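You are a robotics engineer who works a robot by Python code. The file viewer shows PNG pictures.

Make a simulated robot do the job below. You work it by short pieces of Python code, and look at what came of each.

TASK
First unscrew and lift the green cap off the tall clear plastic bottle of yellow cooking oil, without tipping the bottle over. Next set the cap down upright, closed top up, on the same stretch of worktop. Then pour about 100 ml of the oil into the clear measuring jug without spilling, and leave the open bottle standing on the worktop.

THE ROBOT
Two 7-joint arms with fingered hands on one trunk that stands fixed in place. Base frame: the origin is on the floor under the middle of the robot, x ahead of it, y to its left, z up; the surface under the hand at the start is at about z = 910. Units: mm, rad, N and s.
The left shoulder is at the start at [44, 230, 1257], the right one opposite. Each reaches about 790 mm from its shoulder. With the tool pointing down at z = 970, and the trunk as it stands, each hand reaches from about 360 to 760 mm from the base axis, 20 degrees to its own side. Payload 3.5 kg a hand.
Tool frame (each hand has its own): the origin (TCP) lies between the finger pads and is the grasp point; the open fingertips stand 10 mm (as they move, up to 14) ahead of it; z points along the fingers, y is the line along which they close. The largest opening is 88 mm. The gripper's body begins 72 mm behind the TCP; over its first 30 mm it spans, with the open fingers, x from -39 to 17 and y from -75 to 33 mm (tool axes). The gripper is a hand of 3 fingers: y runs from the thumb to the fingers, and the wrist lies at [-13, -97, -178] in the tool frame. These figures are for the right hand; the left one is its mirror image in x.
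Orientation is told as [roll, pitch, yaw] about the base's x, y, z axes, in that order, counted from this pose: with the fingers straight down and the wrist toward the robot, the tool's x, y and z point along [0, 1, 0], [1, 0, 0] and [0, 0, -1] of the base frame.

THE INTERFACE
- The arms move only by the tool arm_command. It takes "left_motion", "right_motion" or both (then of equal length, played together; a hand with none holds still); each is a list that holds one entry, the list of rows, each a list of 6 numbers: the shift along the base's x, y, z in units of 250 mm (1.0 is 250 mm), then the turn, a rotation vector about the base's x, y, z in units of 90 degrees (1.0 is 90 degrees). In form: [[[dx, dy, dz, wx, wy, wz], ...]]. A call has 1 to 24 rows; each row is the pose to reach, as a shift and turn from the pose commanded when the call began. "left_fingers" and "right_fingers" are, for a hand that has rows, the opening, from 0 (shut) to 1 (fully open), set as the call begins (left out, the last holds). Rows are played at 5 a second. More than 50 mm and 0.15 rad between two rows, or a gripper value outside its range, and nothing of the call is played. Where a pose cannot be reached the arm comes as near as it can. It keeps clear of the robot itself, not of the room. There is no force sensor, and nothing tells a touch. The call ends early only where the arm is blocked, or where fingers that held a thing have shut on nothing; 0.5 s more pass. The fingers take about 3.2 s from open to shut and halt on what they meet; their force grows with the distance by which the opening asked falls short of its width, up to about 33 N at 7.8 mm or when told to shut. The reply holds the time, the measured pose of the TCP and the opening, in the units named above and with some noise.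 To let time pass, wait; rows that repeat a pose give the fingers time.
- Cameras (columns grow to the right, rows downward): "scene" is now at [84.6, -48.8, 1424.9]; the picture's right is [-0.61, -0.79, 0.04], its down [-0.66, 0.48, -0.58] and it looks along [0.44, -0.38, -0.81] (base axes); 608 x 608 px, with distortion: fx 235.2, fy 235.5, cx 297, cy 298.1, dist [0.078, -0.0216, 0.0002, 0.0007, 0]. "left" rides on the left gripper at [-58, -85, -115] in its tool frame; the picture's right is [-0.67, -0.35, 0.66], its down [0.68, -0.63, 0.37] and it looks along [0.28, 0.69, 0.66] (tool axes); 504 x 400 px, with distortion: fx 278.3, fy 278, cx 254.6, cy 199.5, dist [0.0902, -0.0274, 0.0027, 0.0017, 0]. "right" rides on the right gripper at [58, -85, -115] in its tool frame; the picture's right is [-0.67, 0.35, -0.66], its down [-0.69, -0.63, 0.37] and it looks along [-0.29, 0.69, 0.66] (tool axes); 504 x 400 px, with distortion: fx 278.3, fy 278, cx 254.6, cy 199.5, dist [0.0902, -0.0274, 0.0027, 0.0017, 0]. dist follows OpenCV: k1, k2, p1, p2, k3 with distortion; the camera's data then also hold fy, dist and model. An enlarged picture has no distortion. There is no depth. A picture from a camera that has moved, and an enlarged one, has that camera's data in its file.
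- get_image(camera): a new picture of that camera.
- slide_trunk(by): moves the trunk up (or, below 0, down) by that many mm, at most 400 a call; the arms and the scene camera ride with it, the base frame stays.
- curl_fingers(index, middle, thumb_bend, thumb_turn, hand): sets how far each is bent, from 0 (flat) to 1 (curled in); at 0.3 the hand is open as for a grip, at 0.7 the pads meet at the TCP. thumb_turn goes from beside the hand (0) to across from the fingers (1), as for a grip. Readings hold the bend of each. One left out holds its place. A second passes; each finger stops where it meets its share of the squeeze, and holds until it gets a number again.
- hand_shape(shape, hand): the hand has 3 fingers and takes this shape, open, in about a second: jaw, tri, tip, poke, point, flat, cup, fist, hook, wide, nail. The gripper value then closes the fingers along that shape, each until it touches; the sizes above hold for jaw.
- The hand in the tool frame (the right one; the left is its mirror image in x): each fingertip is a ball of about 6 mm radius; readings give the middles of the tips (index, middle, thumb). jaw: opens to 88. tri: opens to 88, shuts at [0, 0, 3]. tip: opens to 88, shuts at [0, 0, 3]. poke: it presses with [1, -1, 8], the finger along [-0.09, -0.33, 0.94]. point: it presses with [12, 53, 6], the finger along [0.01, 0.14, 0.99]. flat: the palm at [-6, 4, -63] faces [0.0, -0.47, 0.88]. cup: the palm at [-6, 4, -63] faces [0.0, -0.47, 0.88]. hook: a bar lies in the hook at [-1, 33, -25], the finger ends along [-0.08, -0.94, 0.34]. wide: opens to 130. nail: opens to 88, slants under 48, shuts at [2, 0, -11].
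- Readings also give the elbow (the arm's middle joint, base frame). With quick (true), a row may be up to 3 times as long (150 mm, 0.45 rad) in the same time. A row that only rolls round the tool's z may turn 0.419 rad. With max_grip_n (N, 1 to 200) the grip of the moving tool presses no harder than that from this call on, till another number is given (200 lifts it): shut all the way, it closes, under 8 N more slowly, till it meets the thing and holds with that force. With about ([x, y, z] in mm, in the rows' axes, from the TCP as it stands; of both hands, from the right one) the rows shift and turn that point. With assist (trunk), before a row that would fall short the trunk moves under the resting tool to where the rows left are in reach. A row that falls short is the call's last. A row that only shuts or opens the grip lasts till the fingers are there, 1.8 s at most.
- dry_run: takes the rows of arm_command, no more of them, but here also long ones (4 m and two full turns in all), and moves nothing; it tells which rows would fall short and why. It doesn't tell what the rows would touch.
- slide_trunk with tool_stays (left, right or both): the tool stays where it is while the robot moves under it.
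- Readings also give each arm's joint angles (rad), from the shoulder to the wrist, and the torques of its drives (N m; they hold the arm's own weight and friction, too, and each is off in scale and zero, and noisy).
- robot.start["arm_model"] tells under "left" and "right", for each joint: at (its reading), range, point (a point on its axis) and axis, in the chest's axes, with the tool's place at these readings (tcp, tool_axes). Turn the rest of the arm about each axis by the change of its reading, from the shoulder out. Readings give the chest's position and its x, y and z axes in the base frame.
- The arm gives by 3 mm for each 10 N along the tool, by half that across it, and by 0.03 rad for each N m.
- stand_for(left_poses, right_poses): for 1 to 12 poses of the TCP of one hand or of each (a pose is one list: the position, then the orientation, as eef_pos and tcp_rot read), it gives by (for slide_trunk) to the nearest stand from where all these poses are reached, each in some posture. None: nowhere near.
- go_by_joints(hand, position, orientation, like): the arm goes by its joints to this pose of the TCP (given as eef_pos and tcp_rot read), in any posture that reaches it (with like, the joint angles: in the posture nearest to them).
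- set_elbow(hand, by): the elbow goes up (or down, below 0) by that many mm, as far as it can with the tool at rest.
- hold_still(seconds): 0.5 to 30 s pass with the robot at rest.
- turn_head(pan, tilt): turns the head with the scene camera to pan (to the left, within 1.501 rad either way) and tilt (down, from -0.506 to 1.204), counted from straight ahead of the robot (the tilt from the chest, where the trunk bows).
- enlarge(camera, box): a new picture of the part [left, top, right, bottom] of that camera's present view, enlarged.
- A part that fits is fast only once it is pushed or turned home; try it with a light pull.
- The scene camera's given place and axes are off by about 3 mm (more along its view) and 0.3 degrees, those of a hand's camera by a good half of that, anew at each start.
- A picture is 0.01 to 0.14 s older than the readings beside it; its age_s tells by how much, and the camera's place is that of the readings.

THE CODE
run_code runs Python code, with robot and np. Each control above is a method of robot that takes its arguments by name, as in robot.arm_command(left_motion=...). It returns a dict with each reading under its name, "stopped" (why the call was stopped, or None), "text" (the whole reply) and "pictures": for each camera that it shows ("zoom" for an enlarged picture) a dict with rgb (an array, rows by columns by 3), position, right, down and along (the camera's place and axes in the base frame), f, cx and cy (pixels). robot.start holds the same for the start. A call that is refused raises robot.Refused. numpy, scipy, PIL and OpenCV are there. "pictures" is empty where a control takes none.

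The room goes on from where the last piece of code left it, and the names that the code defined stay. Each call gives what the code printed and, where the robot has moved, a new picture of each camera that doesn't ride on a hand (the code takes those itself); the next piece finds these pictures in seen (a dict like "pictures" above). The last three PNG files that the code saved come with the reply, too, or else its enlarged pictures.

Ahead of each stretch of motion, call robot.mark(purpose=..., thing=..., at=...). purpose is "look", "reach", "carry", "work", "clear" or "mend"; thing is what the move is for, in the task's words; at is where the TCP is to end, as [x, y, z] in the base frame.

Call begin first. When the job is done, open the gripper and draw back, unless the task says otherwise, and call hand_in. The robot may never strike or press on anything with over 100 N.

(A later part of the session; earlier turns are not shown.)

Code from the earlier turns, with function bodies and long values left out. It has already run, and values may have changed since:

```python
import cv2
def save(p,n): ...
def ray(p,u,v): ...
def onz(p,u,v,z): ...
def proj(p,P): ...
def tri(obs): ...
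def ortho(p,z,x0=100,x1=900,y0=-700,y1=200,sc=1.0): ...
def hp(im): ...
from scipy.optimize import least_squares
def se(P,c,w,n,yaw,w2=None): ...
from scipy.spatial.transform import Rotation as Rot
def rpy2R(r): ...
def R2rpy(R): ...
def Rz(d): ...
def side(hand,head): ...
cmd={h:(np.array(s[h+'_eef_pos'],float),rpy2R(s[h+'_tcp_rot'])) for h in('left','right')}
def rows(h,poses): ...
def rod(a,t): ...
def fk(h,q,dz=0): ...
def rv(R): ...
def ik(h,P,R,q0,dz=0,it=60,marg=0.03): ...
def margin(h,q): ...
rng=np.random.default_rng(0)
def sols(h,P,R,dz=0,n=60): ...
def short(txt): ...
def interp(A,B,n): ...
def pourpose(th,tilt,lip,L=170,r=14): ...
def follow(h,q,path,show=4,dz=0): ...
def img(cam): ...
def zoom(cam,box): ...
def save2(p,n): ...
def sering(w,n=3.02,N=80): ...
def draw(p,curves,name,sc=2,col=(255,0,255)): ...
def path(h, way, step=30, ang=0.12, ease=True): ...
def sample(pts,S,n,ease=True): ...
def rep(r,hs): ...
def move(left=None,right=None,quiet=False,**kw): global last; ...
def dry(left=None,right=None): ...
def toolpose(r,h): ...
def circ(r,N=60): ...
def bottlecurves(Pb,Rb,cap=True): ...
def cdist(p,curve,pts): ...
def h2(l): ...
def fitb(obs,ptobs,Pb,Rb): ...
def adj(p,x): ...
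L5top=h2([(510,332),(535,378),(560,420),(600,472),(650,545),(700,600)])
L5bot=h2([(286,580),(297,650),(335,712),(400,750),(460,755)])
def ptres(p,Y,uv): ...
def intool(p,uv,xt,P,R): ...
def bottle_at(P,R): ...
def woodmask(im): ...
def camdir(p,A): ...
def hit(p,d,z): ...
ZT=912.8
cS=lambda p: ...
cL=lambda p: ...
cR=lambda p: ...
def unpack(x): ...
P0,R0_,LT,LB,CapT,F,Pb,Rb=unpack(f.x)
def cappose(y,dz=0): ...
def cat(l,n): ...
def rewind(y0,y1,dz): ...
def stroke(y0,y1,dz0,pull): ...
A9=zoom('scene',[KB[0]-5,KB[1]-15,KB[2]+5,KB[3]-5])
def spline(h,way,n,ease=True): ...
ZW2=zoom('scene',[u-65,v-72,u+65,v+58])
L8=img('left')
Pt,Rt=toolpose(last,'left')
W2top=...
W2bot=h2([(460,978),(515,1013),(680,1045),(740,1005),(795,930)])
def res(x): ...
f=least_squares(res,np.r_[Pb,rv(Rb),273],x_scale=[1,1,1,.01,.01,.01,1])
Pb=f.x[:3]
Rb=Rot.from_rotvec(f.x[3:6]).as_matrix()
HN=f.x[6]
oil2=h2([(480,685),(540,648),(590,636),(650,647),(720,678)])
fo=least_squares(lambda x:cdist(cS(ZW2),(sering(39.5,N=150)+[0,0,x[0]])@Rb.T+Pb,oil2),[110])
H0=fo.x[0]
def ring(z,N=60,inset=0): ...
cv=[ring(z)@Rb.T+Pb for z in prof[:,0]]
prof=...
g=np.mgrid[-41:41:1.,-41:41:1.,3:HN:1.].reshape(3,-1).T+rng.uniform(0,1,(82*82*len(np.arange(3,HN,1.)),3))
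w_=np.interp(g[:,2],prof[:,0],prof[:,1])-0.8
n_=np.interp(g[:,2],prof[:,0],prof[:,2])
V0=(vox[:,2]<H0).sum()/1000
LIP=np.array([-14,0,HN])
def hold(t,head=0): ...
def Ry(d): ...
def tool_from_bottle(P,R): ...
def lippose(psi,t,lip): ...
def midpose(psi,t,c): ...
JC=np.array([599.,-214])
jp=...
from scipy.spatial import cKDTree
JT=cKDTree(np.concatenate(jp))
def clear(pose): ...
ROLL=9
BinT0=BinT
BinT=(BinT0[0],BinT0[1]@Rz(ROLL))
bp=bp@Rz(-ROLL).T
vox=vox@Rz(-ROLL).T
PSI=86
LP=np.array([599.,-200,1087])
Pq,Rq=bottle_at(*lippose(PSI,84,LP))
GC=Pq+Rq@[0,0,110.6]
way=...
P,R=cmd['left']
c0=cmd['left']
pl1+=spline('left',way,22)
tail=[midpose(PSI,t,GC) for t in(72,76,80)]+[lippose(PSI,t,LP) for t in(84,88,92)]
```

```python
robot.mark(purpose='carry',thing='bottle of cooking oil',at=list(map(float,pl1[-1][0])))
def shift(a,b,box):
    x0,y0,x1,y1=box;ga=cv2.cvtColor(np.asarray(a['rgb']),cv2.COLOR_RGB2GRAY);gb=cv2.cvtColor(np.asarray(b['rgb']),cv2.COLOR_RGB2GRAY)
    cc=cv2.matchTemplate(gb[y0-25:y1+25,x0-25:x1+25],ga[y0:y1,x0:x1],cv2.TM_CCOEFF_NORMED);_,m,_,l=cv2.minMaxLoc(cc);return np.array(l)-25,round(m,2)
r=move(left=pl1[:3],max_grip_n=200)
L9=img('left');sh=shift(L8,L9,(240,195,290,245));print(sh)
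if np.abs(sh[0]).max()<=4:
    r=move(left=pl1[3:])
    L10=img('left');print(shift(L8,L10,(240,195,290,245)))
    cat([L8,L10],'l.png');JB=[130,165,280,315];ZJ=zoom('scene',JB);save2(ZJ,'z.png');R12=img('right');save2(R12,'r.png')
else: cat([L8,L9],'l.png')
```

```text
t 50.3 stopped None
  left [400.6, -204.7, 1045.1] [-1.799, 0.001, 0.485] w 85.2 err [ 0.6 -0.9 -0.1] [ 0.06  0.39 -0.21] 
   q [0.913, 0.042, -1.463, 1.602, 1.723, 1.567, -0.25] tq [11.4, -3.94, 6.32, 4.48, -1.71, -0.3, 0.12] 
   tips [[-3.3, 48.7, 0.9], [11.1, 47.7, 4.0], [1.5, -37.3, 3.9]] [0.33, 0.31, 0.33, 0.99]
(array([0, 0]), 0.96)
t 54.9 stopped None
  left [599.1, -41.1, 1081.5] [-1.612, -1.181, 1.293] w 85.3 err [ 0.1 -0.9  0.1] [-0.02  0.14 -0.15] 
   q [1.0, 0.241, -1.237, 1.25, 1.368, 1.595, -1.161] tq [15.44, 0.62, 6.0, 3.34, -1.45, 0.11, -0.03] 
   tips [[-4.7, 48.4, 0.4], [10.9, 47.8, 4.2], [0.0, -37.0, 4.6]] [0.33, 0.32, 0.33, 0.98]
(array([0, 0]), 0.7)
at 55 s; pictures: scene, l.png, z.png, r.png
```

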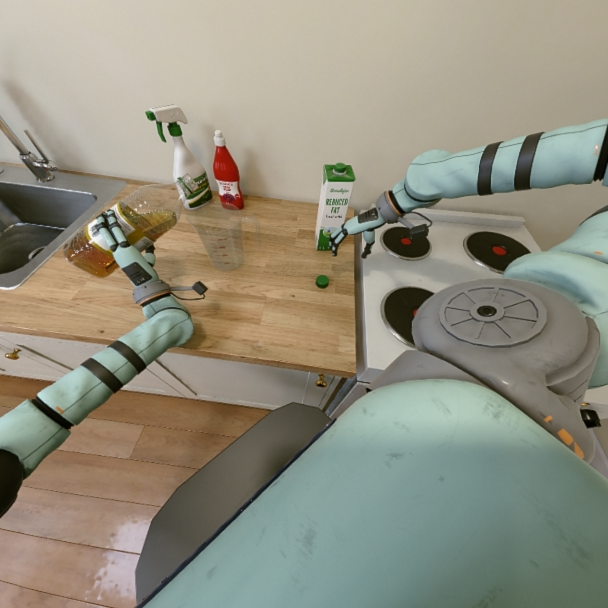

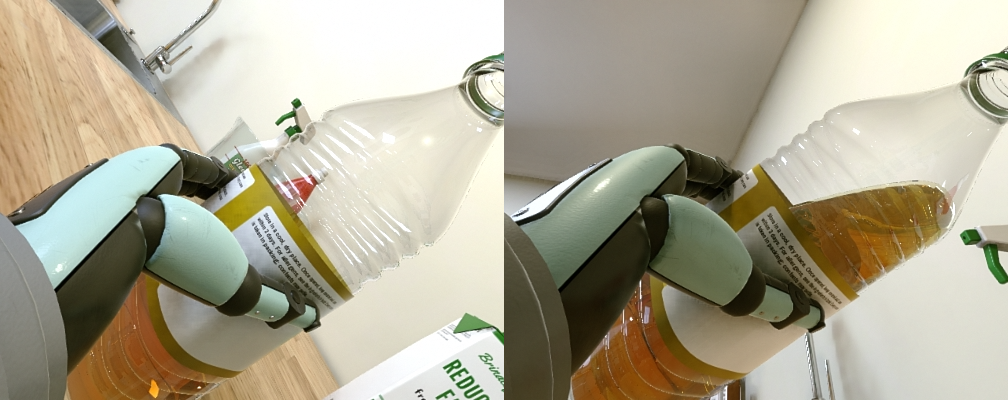

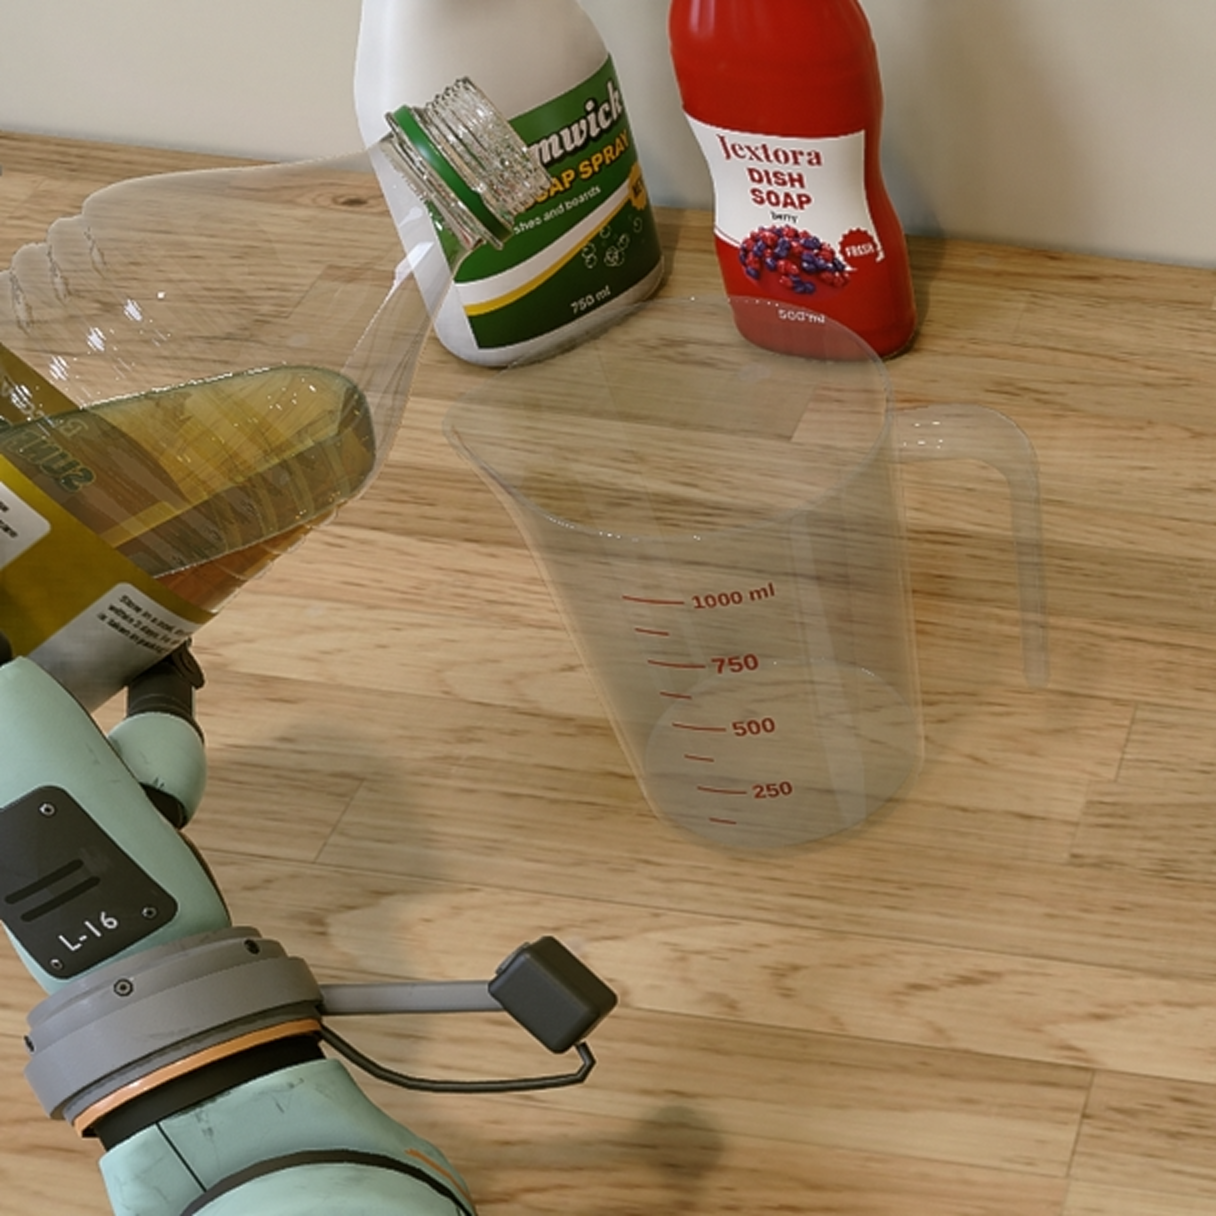

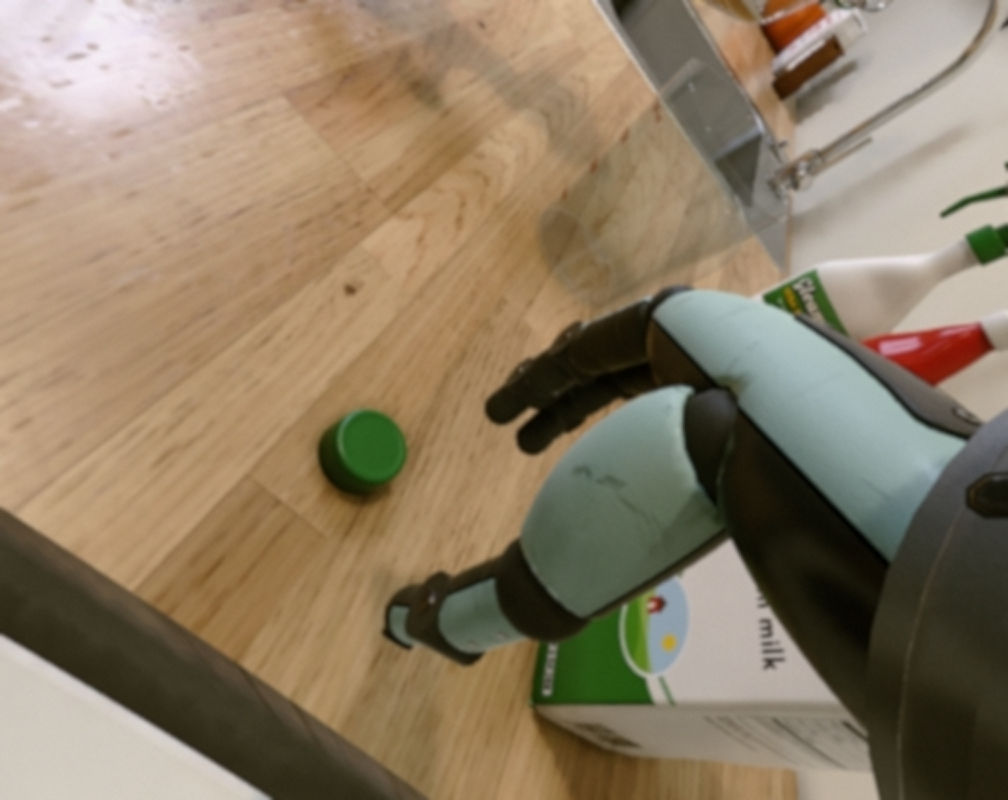

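```python
robot.mark(purpose='work',thing='oil into the measuring jug',at=list(map(float,lippose(PSI,87,LP)[0])))
JB2=[170,180,272,282]
r=move(left=[midpose(PSI,t,GC+[0,0,dz]) for t,dz in((69.5,3),(72,2),(74.5,1),(77,0),(79,0),(80,0))])
REF=zoom('scene',JB2);ZJ1=zoom('scene',JB);L11=img('left');R13=zoom('right',[260,0,460,160])
def level(t,V):
    up=np.array([np.sin(np.radians(t)),0,np.cos(np.radians(t))]);return np.sort((vox-LIP)@up)[int(V*1000)]
def model_curves(r,V=V0):
    P,R=bottle_at(*toolpose(r,'left'));t=np.degrees(np.arccos(R[2,2]));lip=P+R@LIP;zl=lip[2]+level(t,V)
    Rr_=R@Rz(-ROLL);A=[];B=[]
    for z in np.arange(140,HN,2):
        c=ring(z,200,0.8)@Rr_.T+P;s_=np.where(np.diff(np.sign(c[:,2]-zl))!=0)[0]
        if len(s_)==2:
            a_,b_=sorted(c[s_],key=lambda p:p[0]);A.append(a_);B.append(b_)
    print('tilt',round(t,2),'lip',lip,'head',round(zl-lip[2],1))
    return [np.array(A+B[::-1]),ring(HN)@Rr_.T+P,circ(59)+np.r_[JC,1055.5],np.array([lip,np.r_[lip[:2],918]])]
cv=model_curves(r)
draw(cS(ZJ1),cv,'z.png');draw(cL(L11),cv[:2],'l.png');draw(cR(R13),cv[1:],'r.png')
```

```text
t 56.4 stopped None
  left [599.0, -37.3, 1078.3] [-1.409, -1.385, 1.098] w 78.5 err [-0.1  1.7  0.3] [ 0.04 -0.19 -0.11] 
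   q [1.018, 0.316, -1.285, 1.307, 1.403, 1.497, -1.264] tq [15.43, 2.12, 6.62, 3.46, -1.29, 0.33, -0.05] 
   tips [[-4.6, 48.2, 2.6], [9.9, 47.5, 4.3], [-0.1, -37.8, 4.2]] [0.34, 0.32, 0.33, 0.98]
tilt 80.05 lip [ 598.566 -197.75  1098.426] head -12.7
at 59 s; pictures: scene, z.png, l.png, r.png
```

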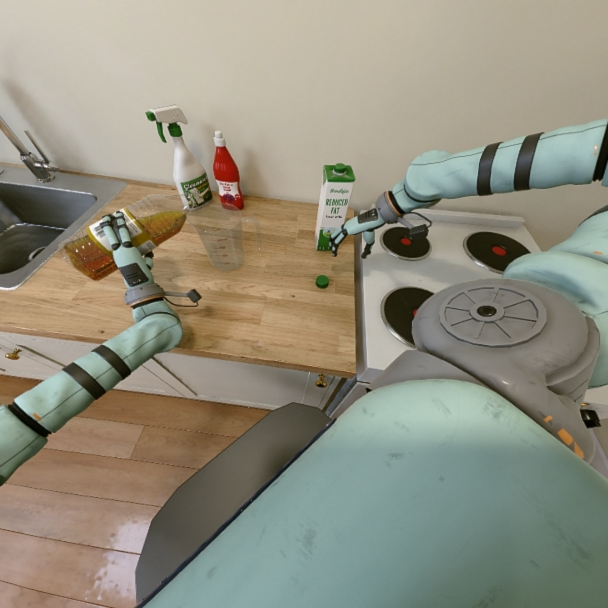

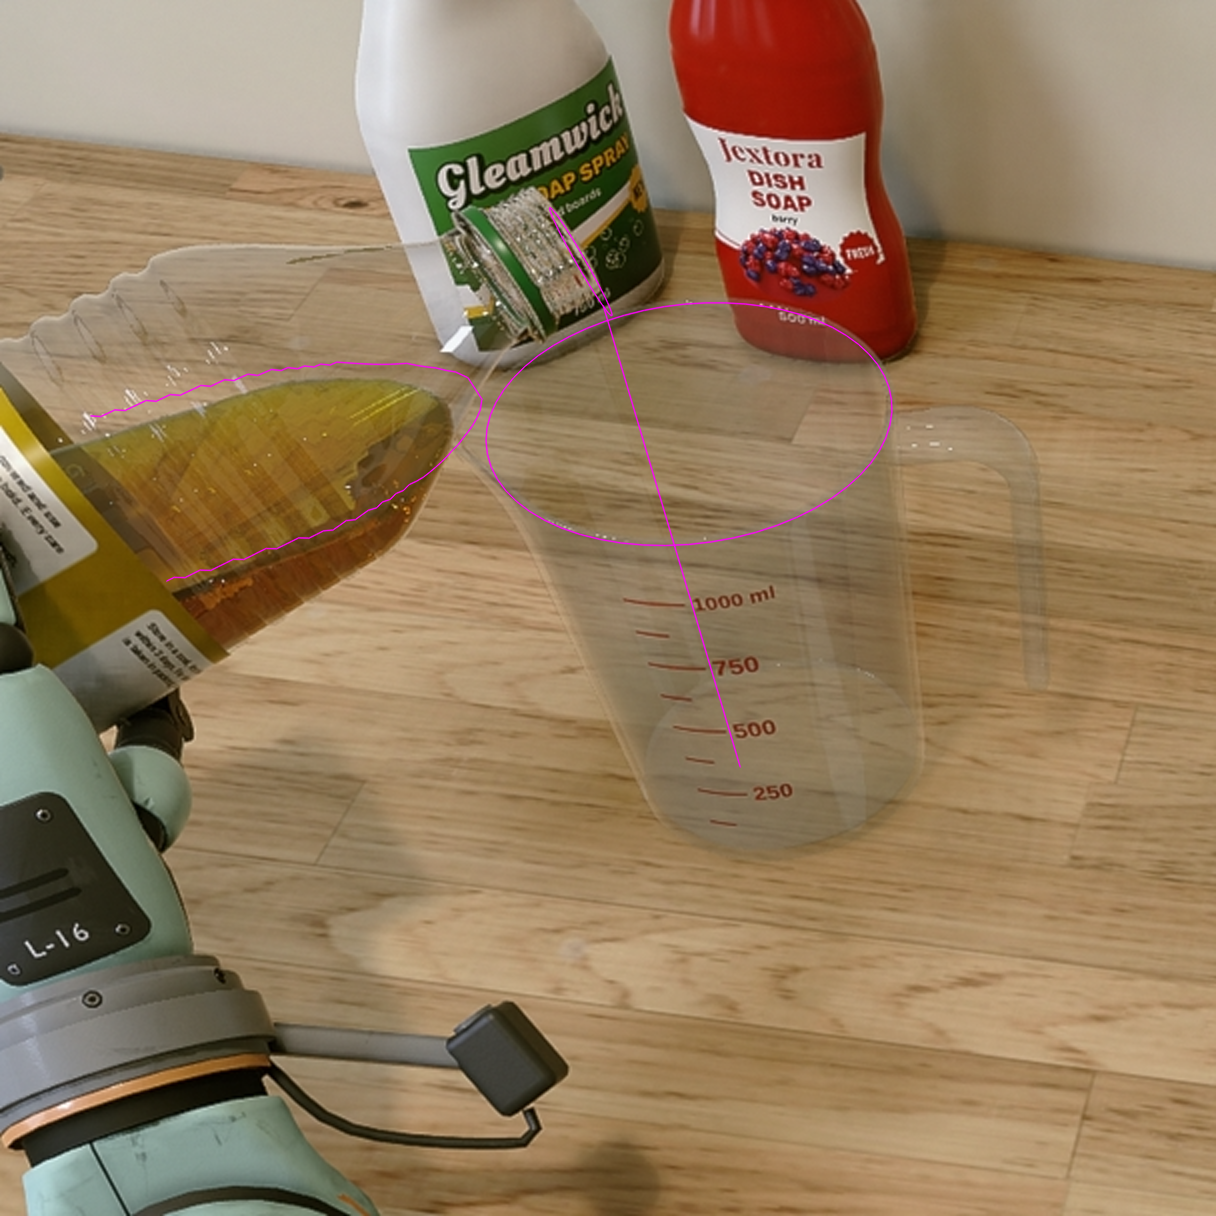

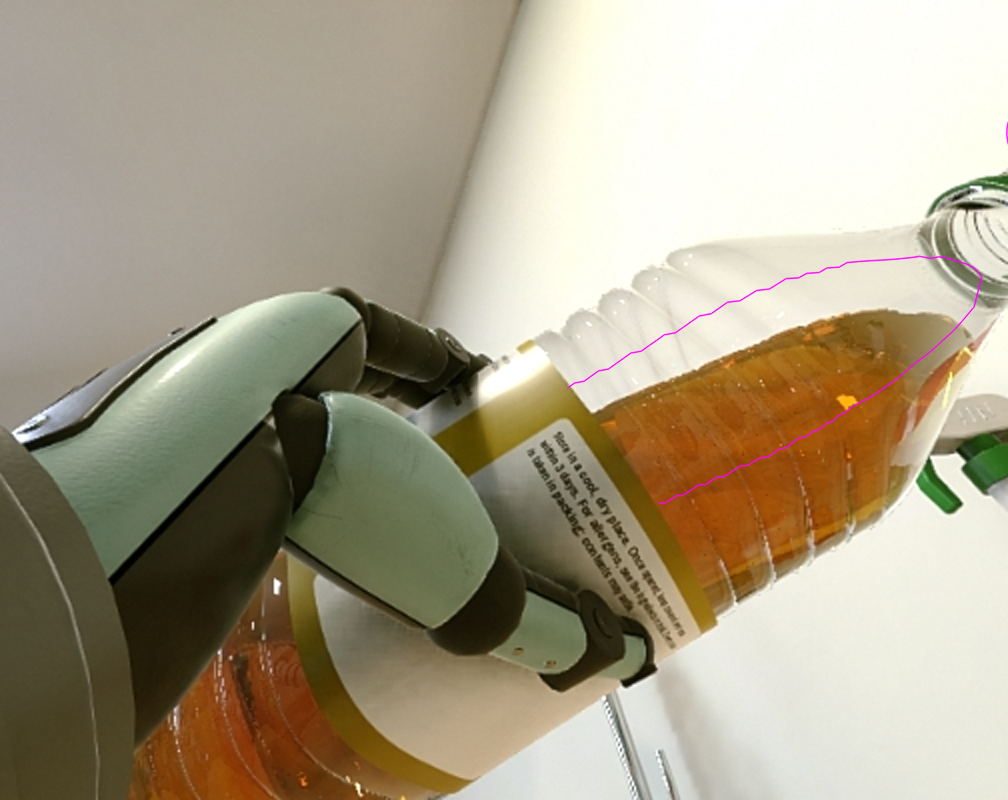

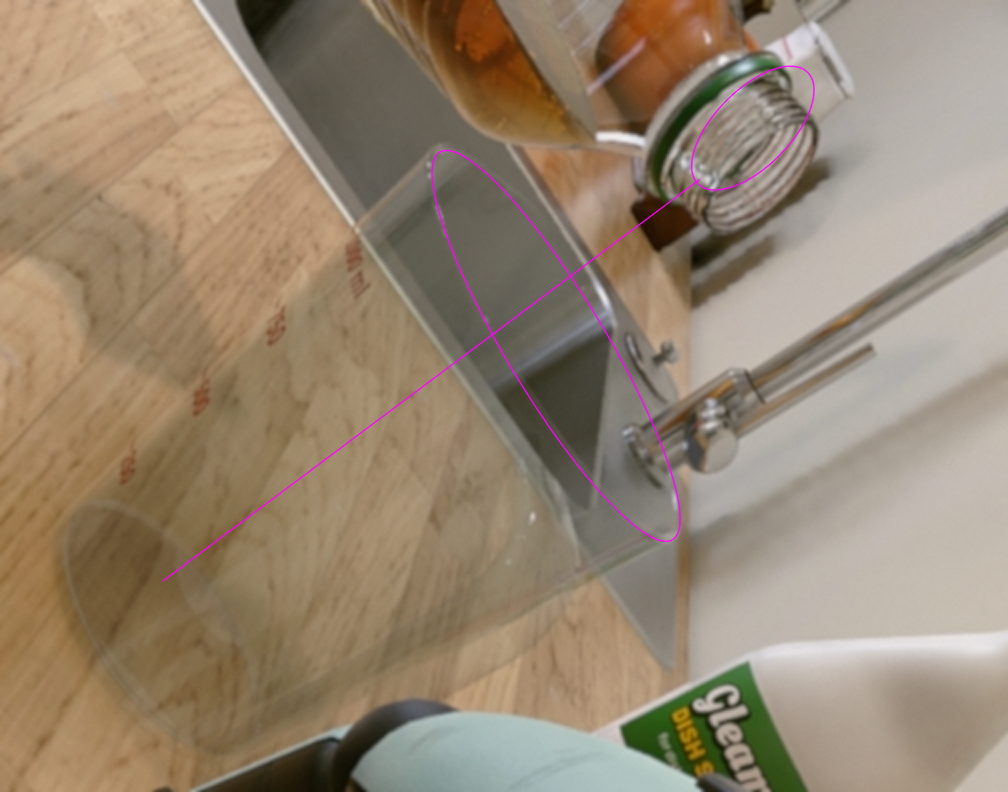

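```python
L12=img('left')
def greenring(p):
    a=np.asarray(p['rgb']).astype(int)[30:200,440:];m=(a[...,1]>a[...,0]+15)&(a[...,1]>a[...,2]+15)&(a[...,1]<150);ys,xs=np.nonzero(m)
    return (xs.mean()+440,ys.mean()+30,len(xs)) if len(xs) else None
sh=shift(L11,L12,(245,205,295,255));print(sh,greenring(L8),greenring(L10),greenring(L11),greenring(L12))
if np.abs(sh[0]).max()>6:
    robot.mark(purpose='mend',thing='bottle of cooking oil',at=list(map(float,way[2][0])))
    r=move(left=spline('left',[way[4],way[3],way[2]],10))
ZJ2=zoom('scene',[55,165,255,365]);L13=img('left')
save(np.concatenate([np.concatenate([L10['rgb'],L11['rgb']],1),np.concatenate([L12['rgb'],L13['rgb']],1)],0),'l.png');save2(ZJ2,'z.png')
```

```text
(array([1, 0]), 0.89) (np.float64(491.3162393162393), np.float64(83.4957264957265), 117) (np.float64(486.986013986014), np.float64(58.23776223776224), 143) (np.float64(489.2890625), np.float64(92.6953125), 128) (np.float64(488.56617647058823), np.float64(97.94117647058823), 136)
at 63 s; pictures: l.png, z.png
```

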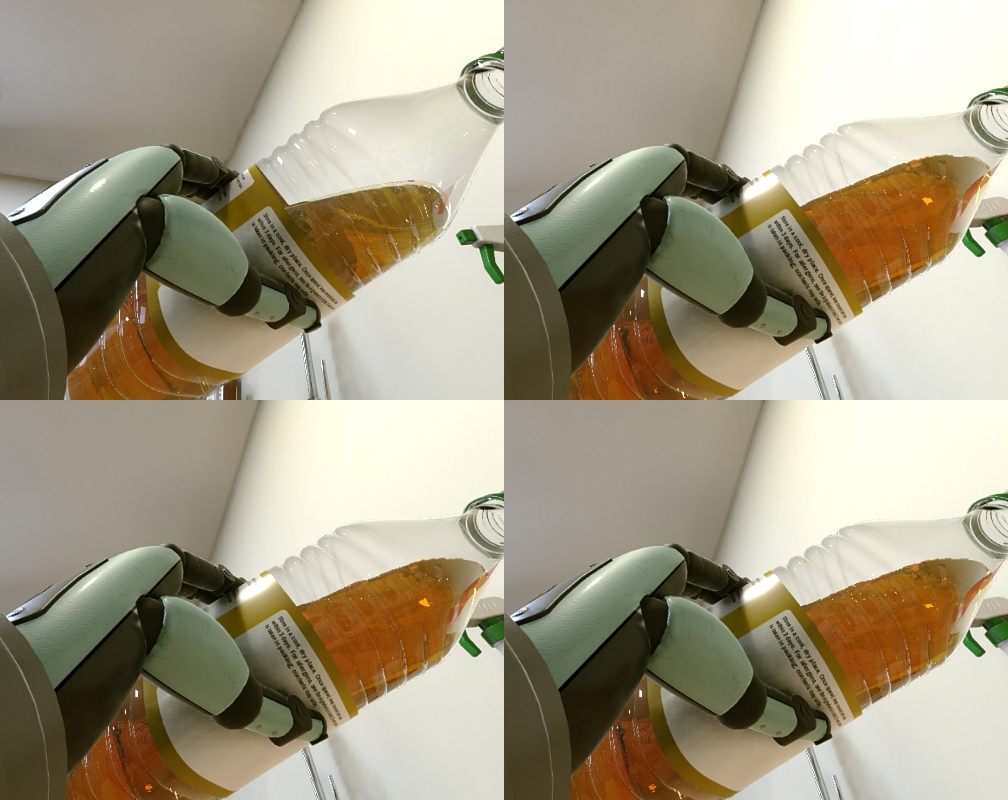

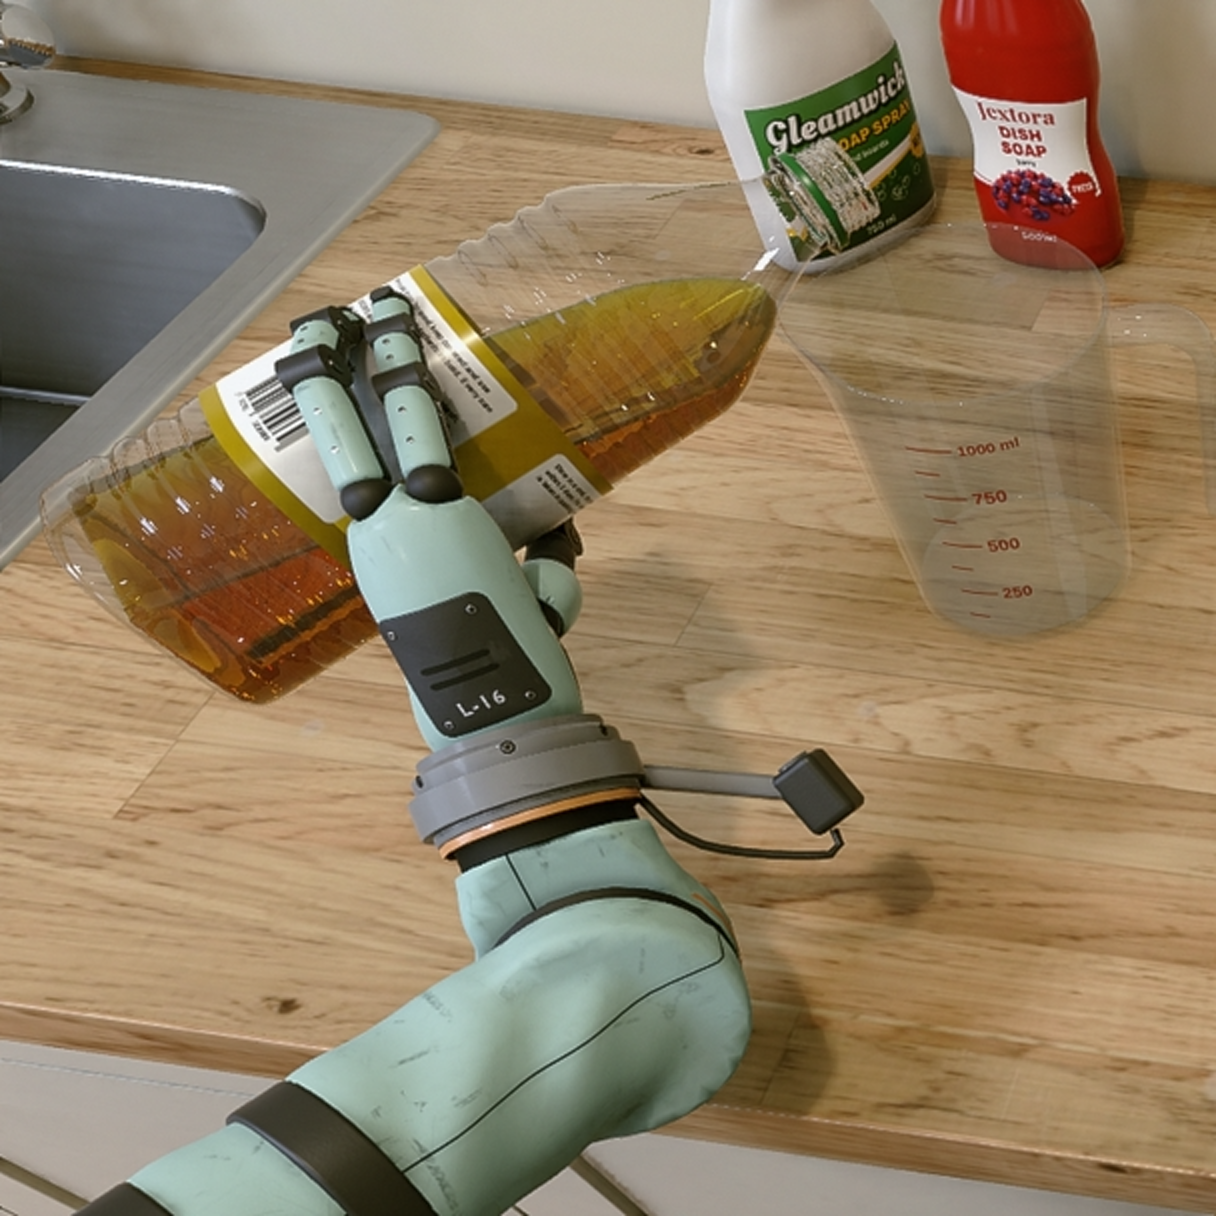

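```python
L14=img('left')
def flow(a,b,box):
    x0,y0,x1,y1=box;g_=lambda p:cv2.cvtColor(np.asarray(p['rgb']),cv2.COLOR_RGB2GRAY)
    pt=np.array([[[(x0+x1)/2,(y0+y1)/2]]],np.float32)
    n,st,_=cv2.calcOpticalFlowPyrLK(g_(a),g_(b),pt,None,winSize=(x1-x0,y1-y0),maxLevel=2);return (n-pt).ravel().round(2)
BOXES=dict(label=(255,205,300,255),thumb=(265,298,330,345),neck=(455,85,503,150))
def creep(a,b): return {k:flow(a,b,v).tolist() for k,v in BOXES.items()}
print(creep(L11,L12));print(creep(L12,L13));print(creep(L13,L14))
if np.abs(flow(L13,L14,BOXES['label'])).max()>4:
    robot.mark(purpose='mend',thing='bottle of cooking oil',at=list(map(float,way[2][0])))
    r=move(left=spline('left',[way[4],way[3],way[2]],10))
R14=zoom('right',[260,0,460,160])
save2(L14,'l.png');save2(R14,'r.png')
```

```text
{'label': [1.4299999475479126, 0.25999999046325684], 'thumb': [-0.09000000357627869, 1.1399999856948853], 'neck': [-0.12999999523162842, 5.010000228881836]}
{'label': [0.12999999523162842, -0.009999999776482582], 'thumb': [-0.03999999910593033, -0.07000000029802322], 'neck': [-0.10999999940395355, 0.3400000035762787]}
{'label': [0.20000000298023224, -0.2199999988079071], 'thumb': [-0.10000000149011612, -0.5899999737739563], 'neck': [-0.5099999904632568, 0.41999998688697815]}
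at 68 s; pictures: l.png, r.png
```

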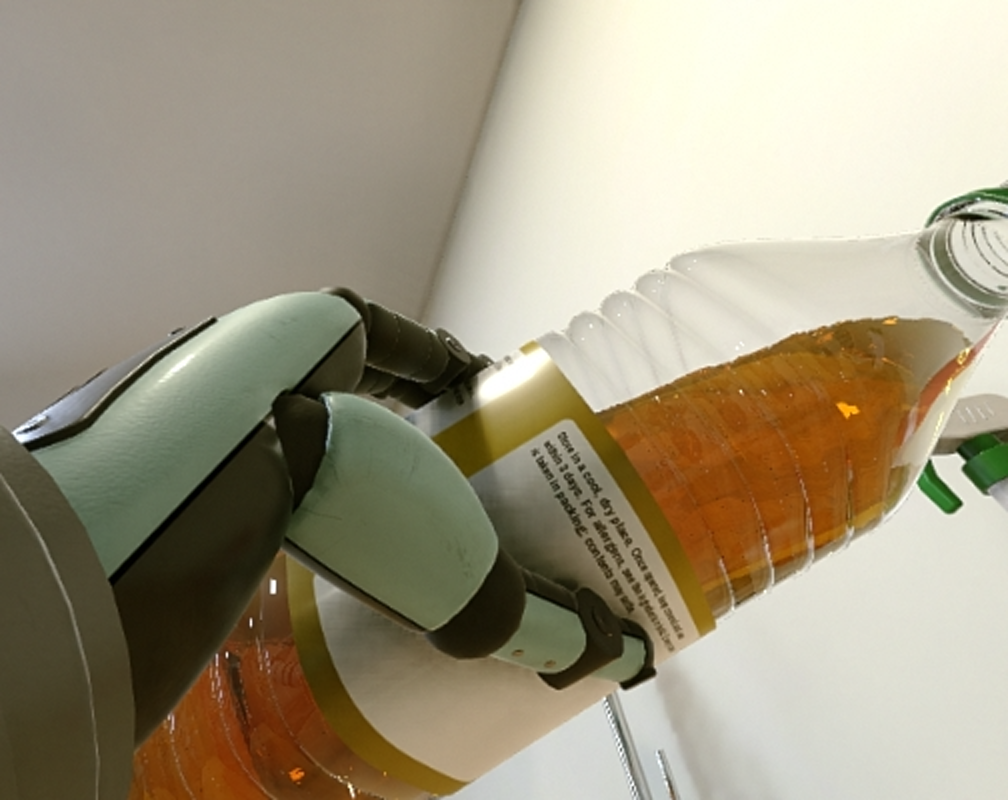

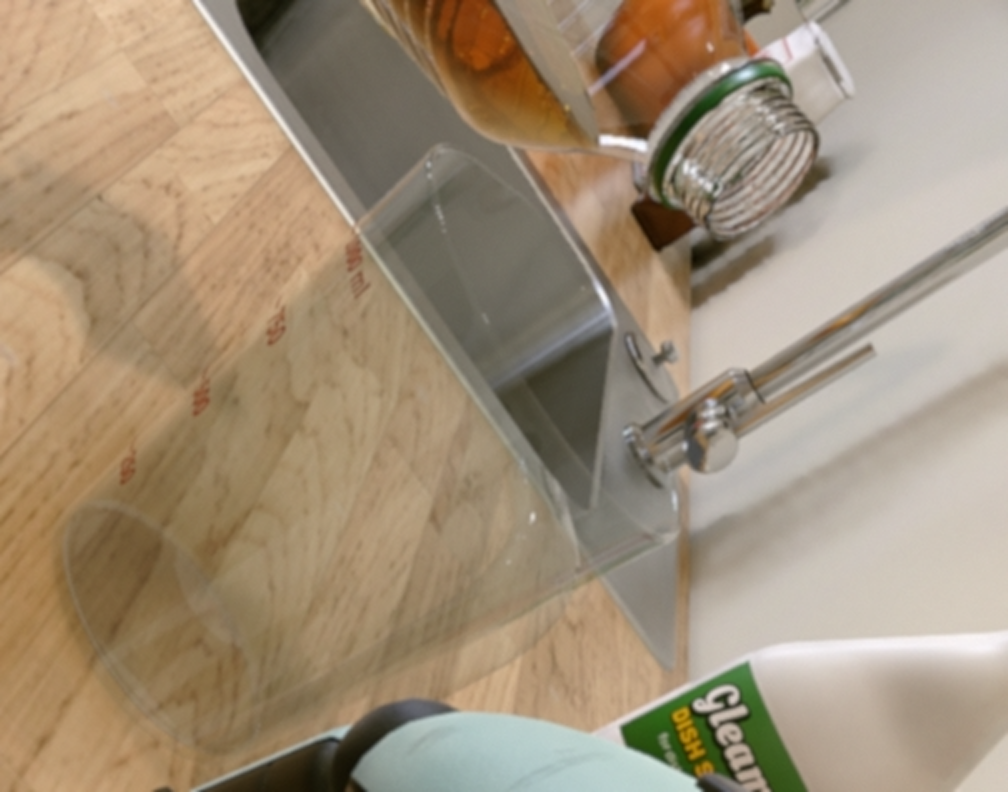

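```python
MO=circ(14.8,100)+[0,0,HN]
obs=[(cS(ZJ2),LT,h2([(418,265),(440,285),(480,335),(540,405),(590,460),(610,485)])),(cS(ZJ2),LB,h2([(200,395),(212,435),(240,475),(300,530),(345,565)])),
(cL(L14),LT,h2([(538,342),(580,392),(640,480),(690,565),(716,625)])),(cL(L14),LB,h2([(287,580),(297,660),(335,730),(390,775),(440,796)])),
(cR(R14),MO,h2([(725,240),(770,220),(805,180),(818,140),(800,124),(760,140),(720,185),(706,222)]))]
Pm_,Rm_=bottle_at(*toolpose(last,'left'))
Pb2,Rb2,e=fitb(obs,[(cS(ZJ2),F,h2((562,467))),(cL(L14),F,h2((563,432)))],Pm_,Rz(7)@Rm_@Rz(-ROLL))
Pt,Rt=toolpose(last,'left')
print(e,'axis',Rb2[:,2],'tilt',np.degrees(np.arccos(Rb2[2,2])),'mouth',Pb2+Rb2@[0,0,HN]);print('tcp in bottle',Rb2.T@(Pt-Pb2),'\n',Rt.T@Rb2,'rot in tool',np.degrees(rv(Rt.T@Rb2@BinT0[1].T)))
cv=[c@Rb2.T+Pb2 for c in(LT,LB,MO,ring(3))]
draw(cS(ZJ2),cv,'z.png');draw(cL(L14),cv[:2],'l.png');draw(cR(R14),cv[2:3],'r.png',sc=1)
```

```text
1.693882729443371 axis [ 0.053 -0.981  0.187] tilt 79.22981468493875 mouth [ 618.169 -197.113 1107.997]
tcp in bottle [ -1.464  10.417 108.375] 
 [[ 0.069 -0.342 -0.937]
 [ 0.992  0.126  0.027]
 [ 0.109 -0.931  0.348]] rot in tool [ 2.05   6.998 -2.094]
at 68 s; pictures: z.png, l.png, r.png
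```

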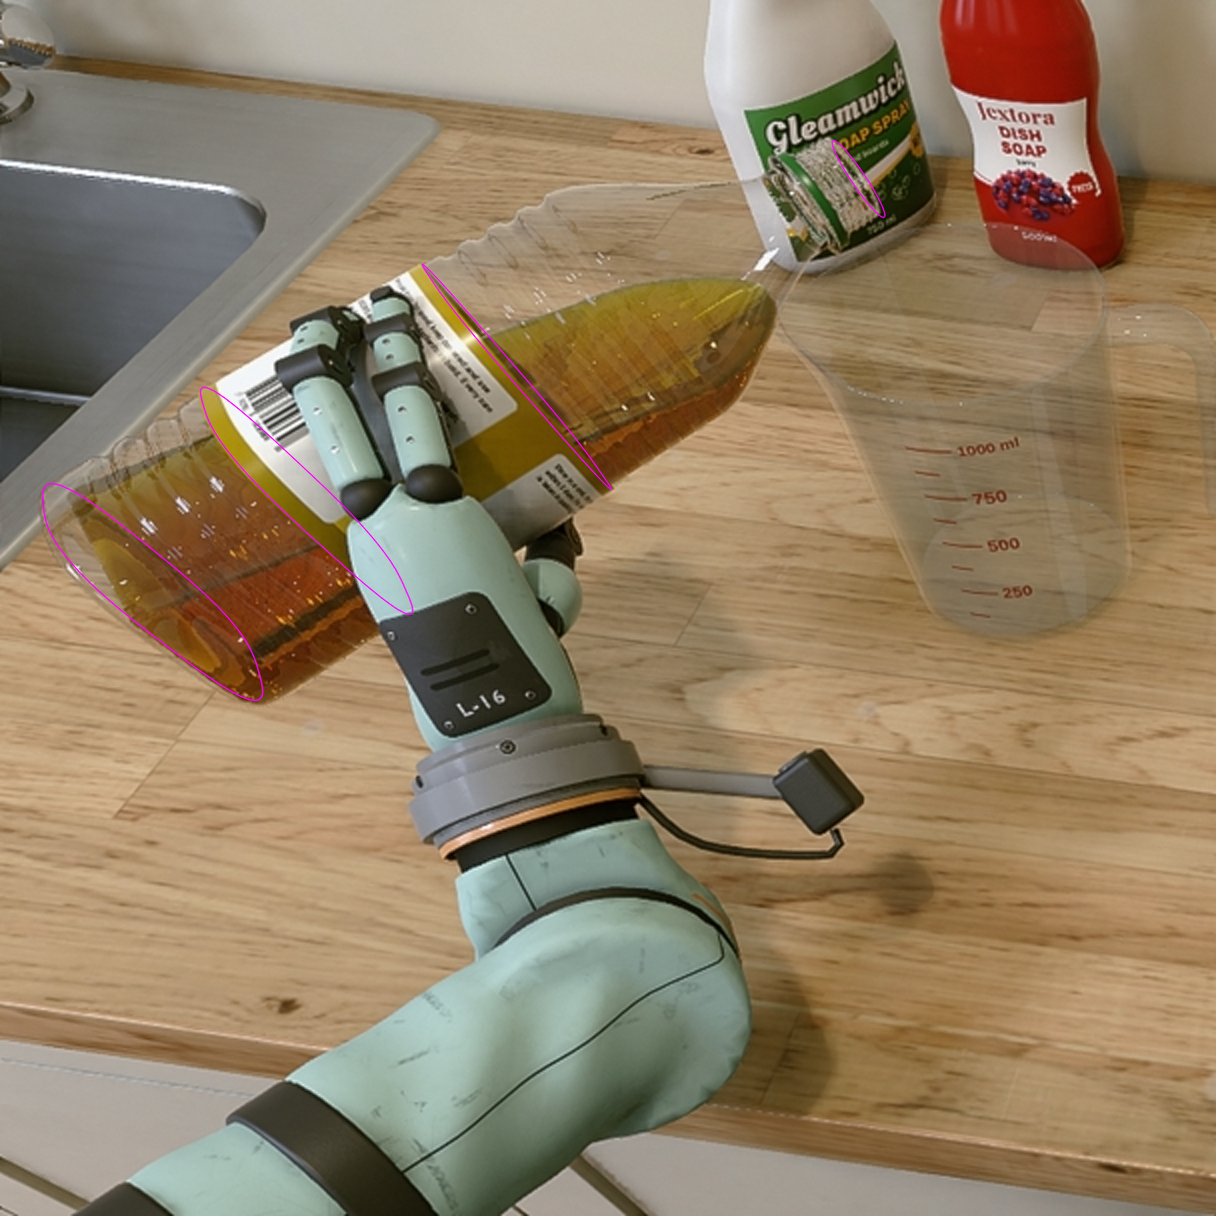

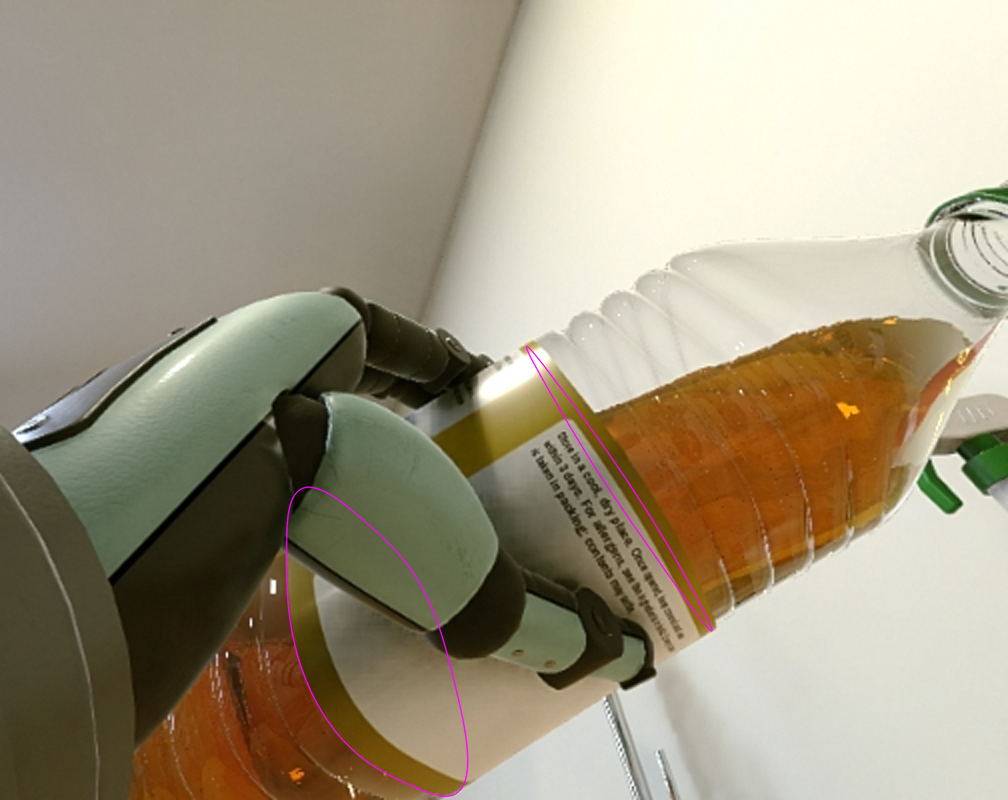

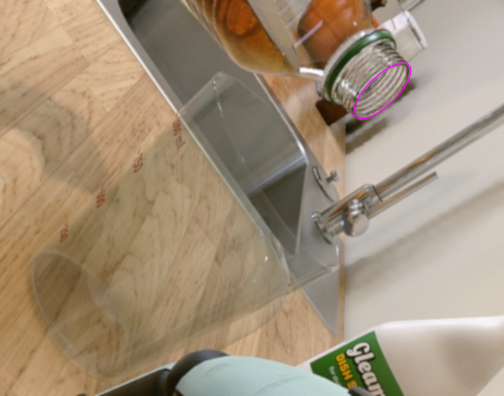

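```python
up=Rb2[2,:];roll=np.degrees(np.arctan2(up[1],up[0]));print('roll',roll,'tool z elev',np.degrees(np.arcsin(Rt[2,2])))
BinT1=(Rt.T@(Pb2-Pt),Rt.T@Rb2)
def setroll(new,B):
    global ROLL,BinT,bp,vox
    bp=bp@Rz(ROLL-new).T;vox=vox@Rz(ROLL-new).T;ROLL=new;BinT=(B[0],B[1]@Rz(new))
setroll(roll,BinT1)
cvs=[model_curves(last,V)[0] for V in(V0,V0-50)]
draw(cS(ZJ2),cvs,'z.png');draw(cL(L14),cvs,'l.png')
setroll(roll-3,BinT1)
PSI=91;LP=np.array([598.,-202,1088])
for t in(80,83,85,87,89):
    p_=lippose(PSI,t,LP);print(clear(p_),np.degrees(np.arcsin(p_[1][2,2])).round(1),p_[0]-cmd['left'][0],np.degrees(rv(p_[1]@cmd['left'][1].T)))
dry(left=[lippose(PSI,t,LP) for t in(83,85,87,89,91)])
```

```text
roll 12.579471298841428 tool z elev -1.7052753105965008
tilt 79.23 lip [ 618.31  -199.726 1094.244] head -15.1
tilt 79.23 lip [ 618.31  -199.726 1094.244] head -18.1
{'jug': 9, 'low': 103, 'hand': 111, 'cam_wr': [84.0, 61.0], 'tilt': np.float64(80.0), 'lip': [598.0, -202.0, 1088.0]} 0.8 [-14.467   0.096  -4.323] [ 0.916 -3.112 -1.673]
{'jug': 12, 'low': 116, 'hand': 114, 'cam_wr': [91.0, 73.0], 'tilt': np.float64(83.0), 'lip': [598.0, -202.0, 1088.0]} -0.3 [-14.476   0.62    4.245] [ 3.913 -3.015 -1.755]
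{'jug': 14, 'low': 125, 'hand': 115, 'cam_wr': [96.0, 81.0], 'tilt': np.float64(85.0), 'lip': [598.0, -202.0, 1088.0]} -1.0 [-14.478   0.72    9.967] [ 5.912 -2.95  -1.809]
{'jug': 16, 'low': 134, 'hand': 116, 'cam_wr': [102.0, 89.0], 'tilt': np.float64(87.0), 'lip': [598.0, -202.0, 1088.0]} -1.7 [-14.476   0.62   15.689] [ 7.91  -2.884 -1.862]
{'jug': 18, 'low': 143, 'hand': 117, 'cam_wr': [107.0, 97.0], 'tilt': np.float64(89.0), 'lip': [598.0, -202.0, 1088.0]} -2.4 [-14.471   0.321  21.405] [ 9.909 -2.818 -1.915]
every row is in reach
left fingertips at the last pose, as now bent (base frame): [[588.0, -47.0, 1148.0], [594.0, -32.0, 1147.0], [584.0, -39.0, 1062.0]]
at 72 s; pictures: scene, z.png, l.png
```

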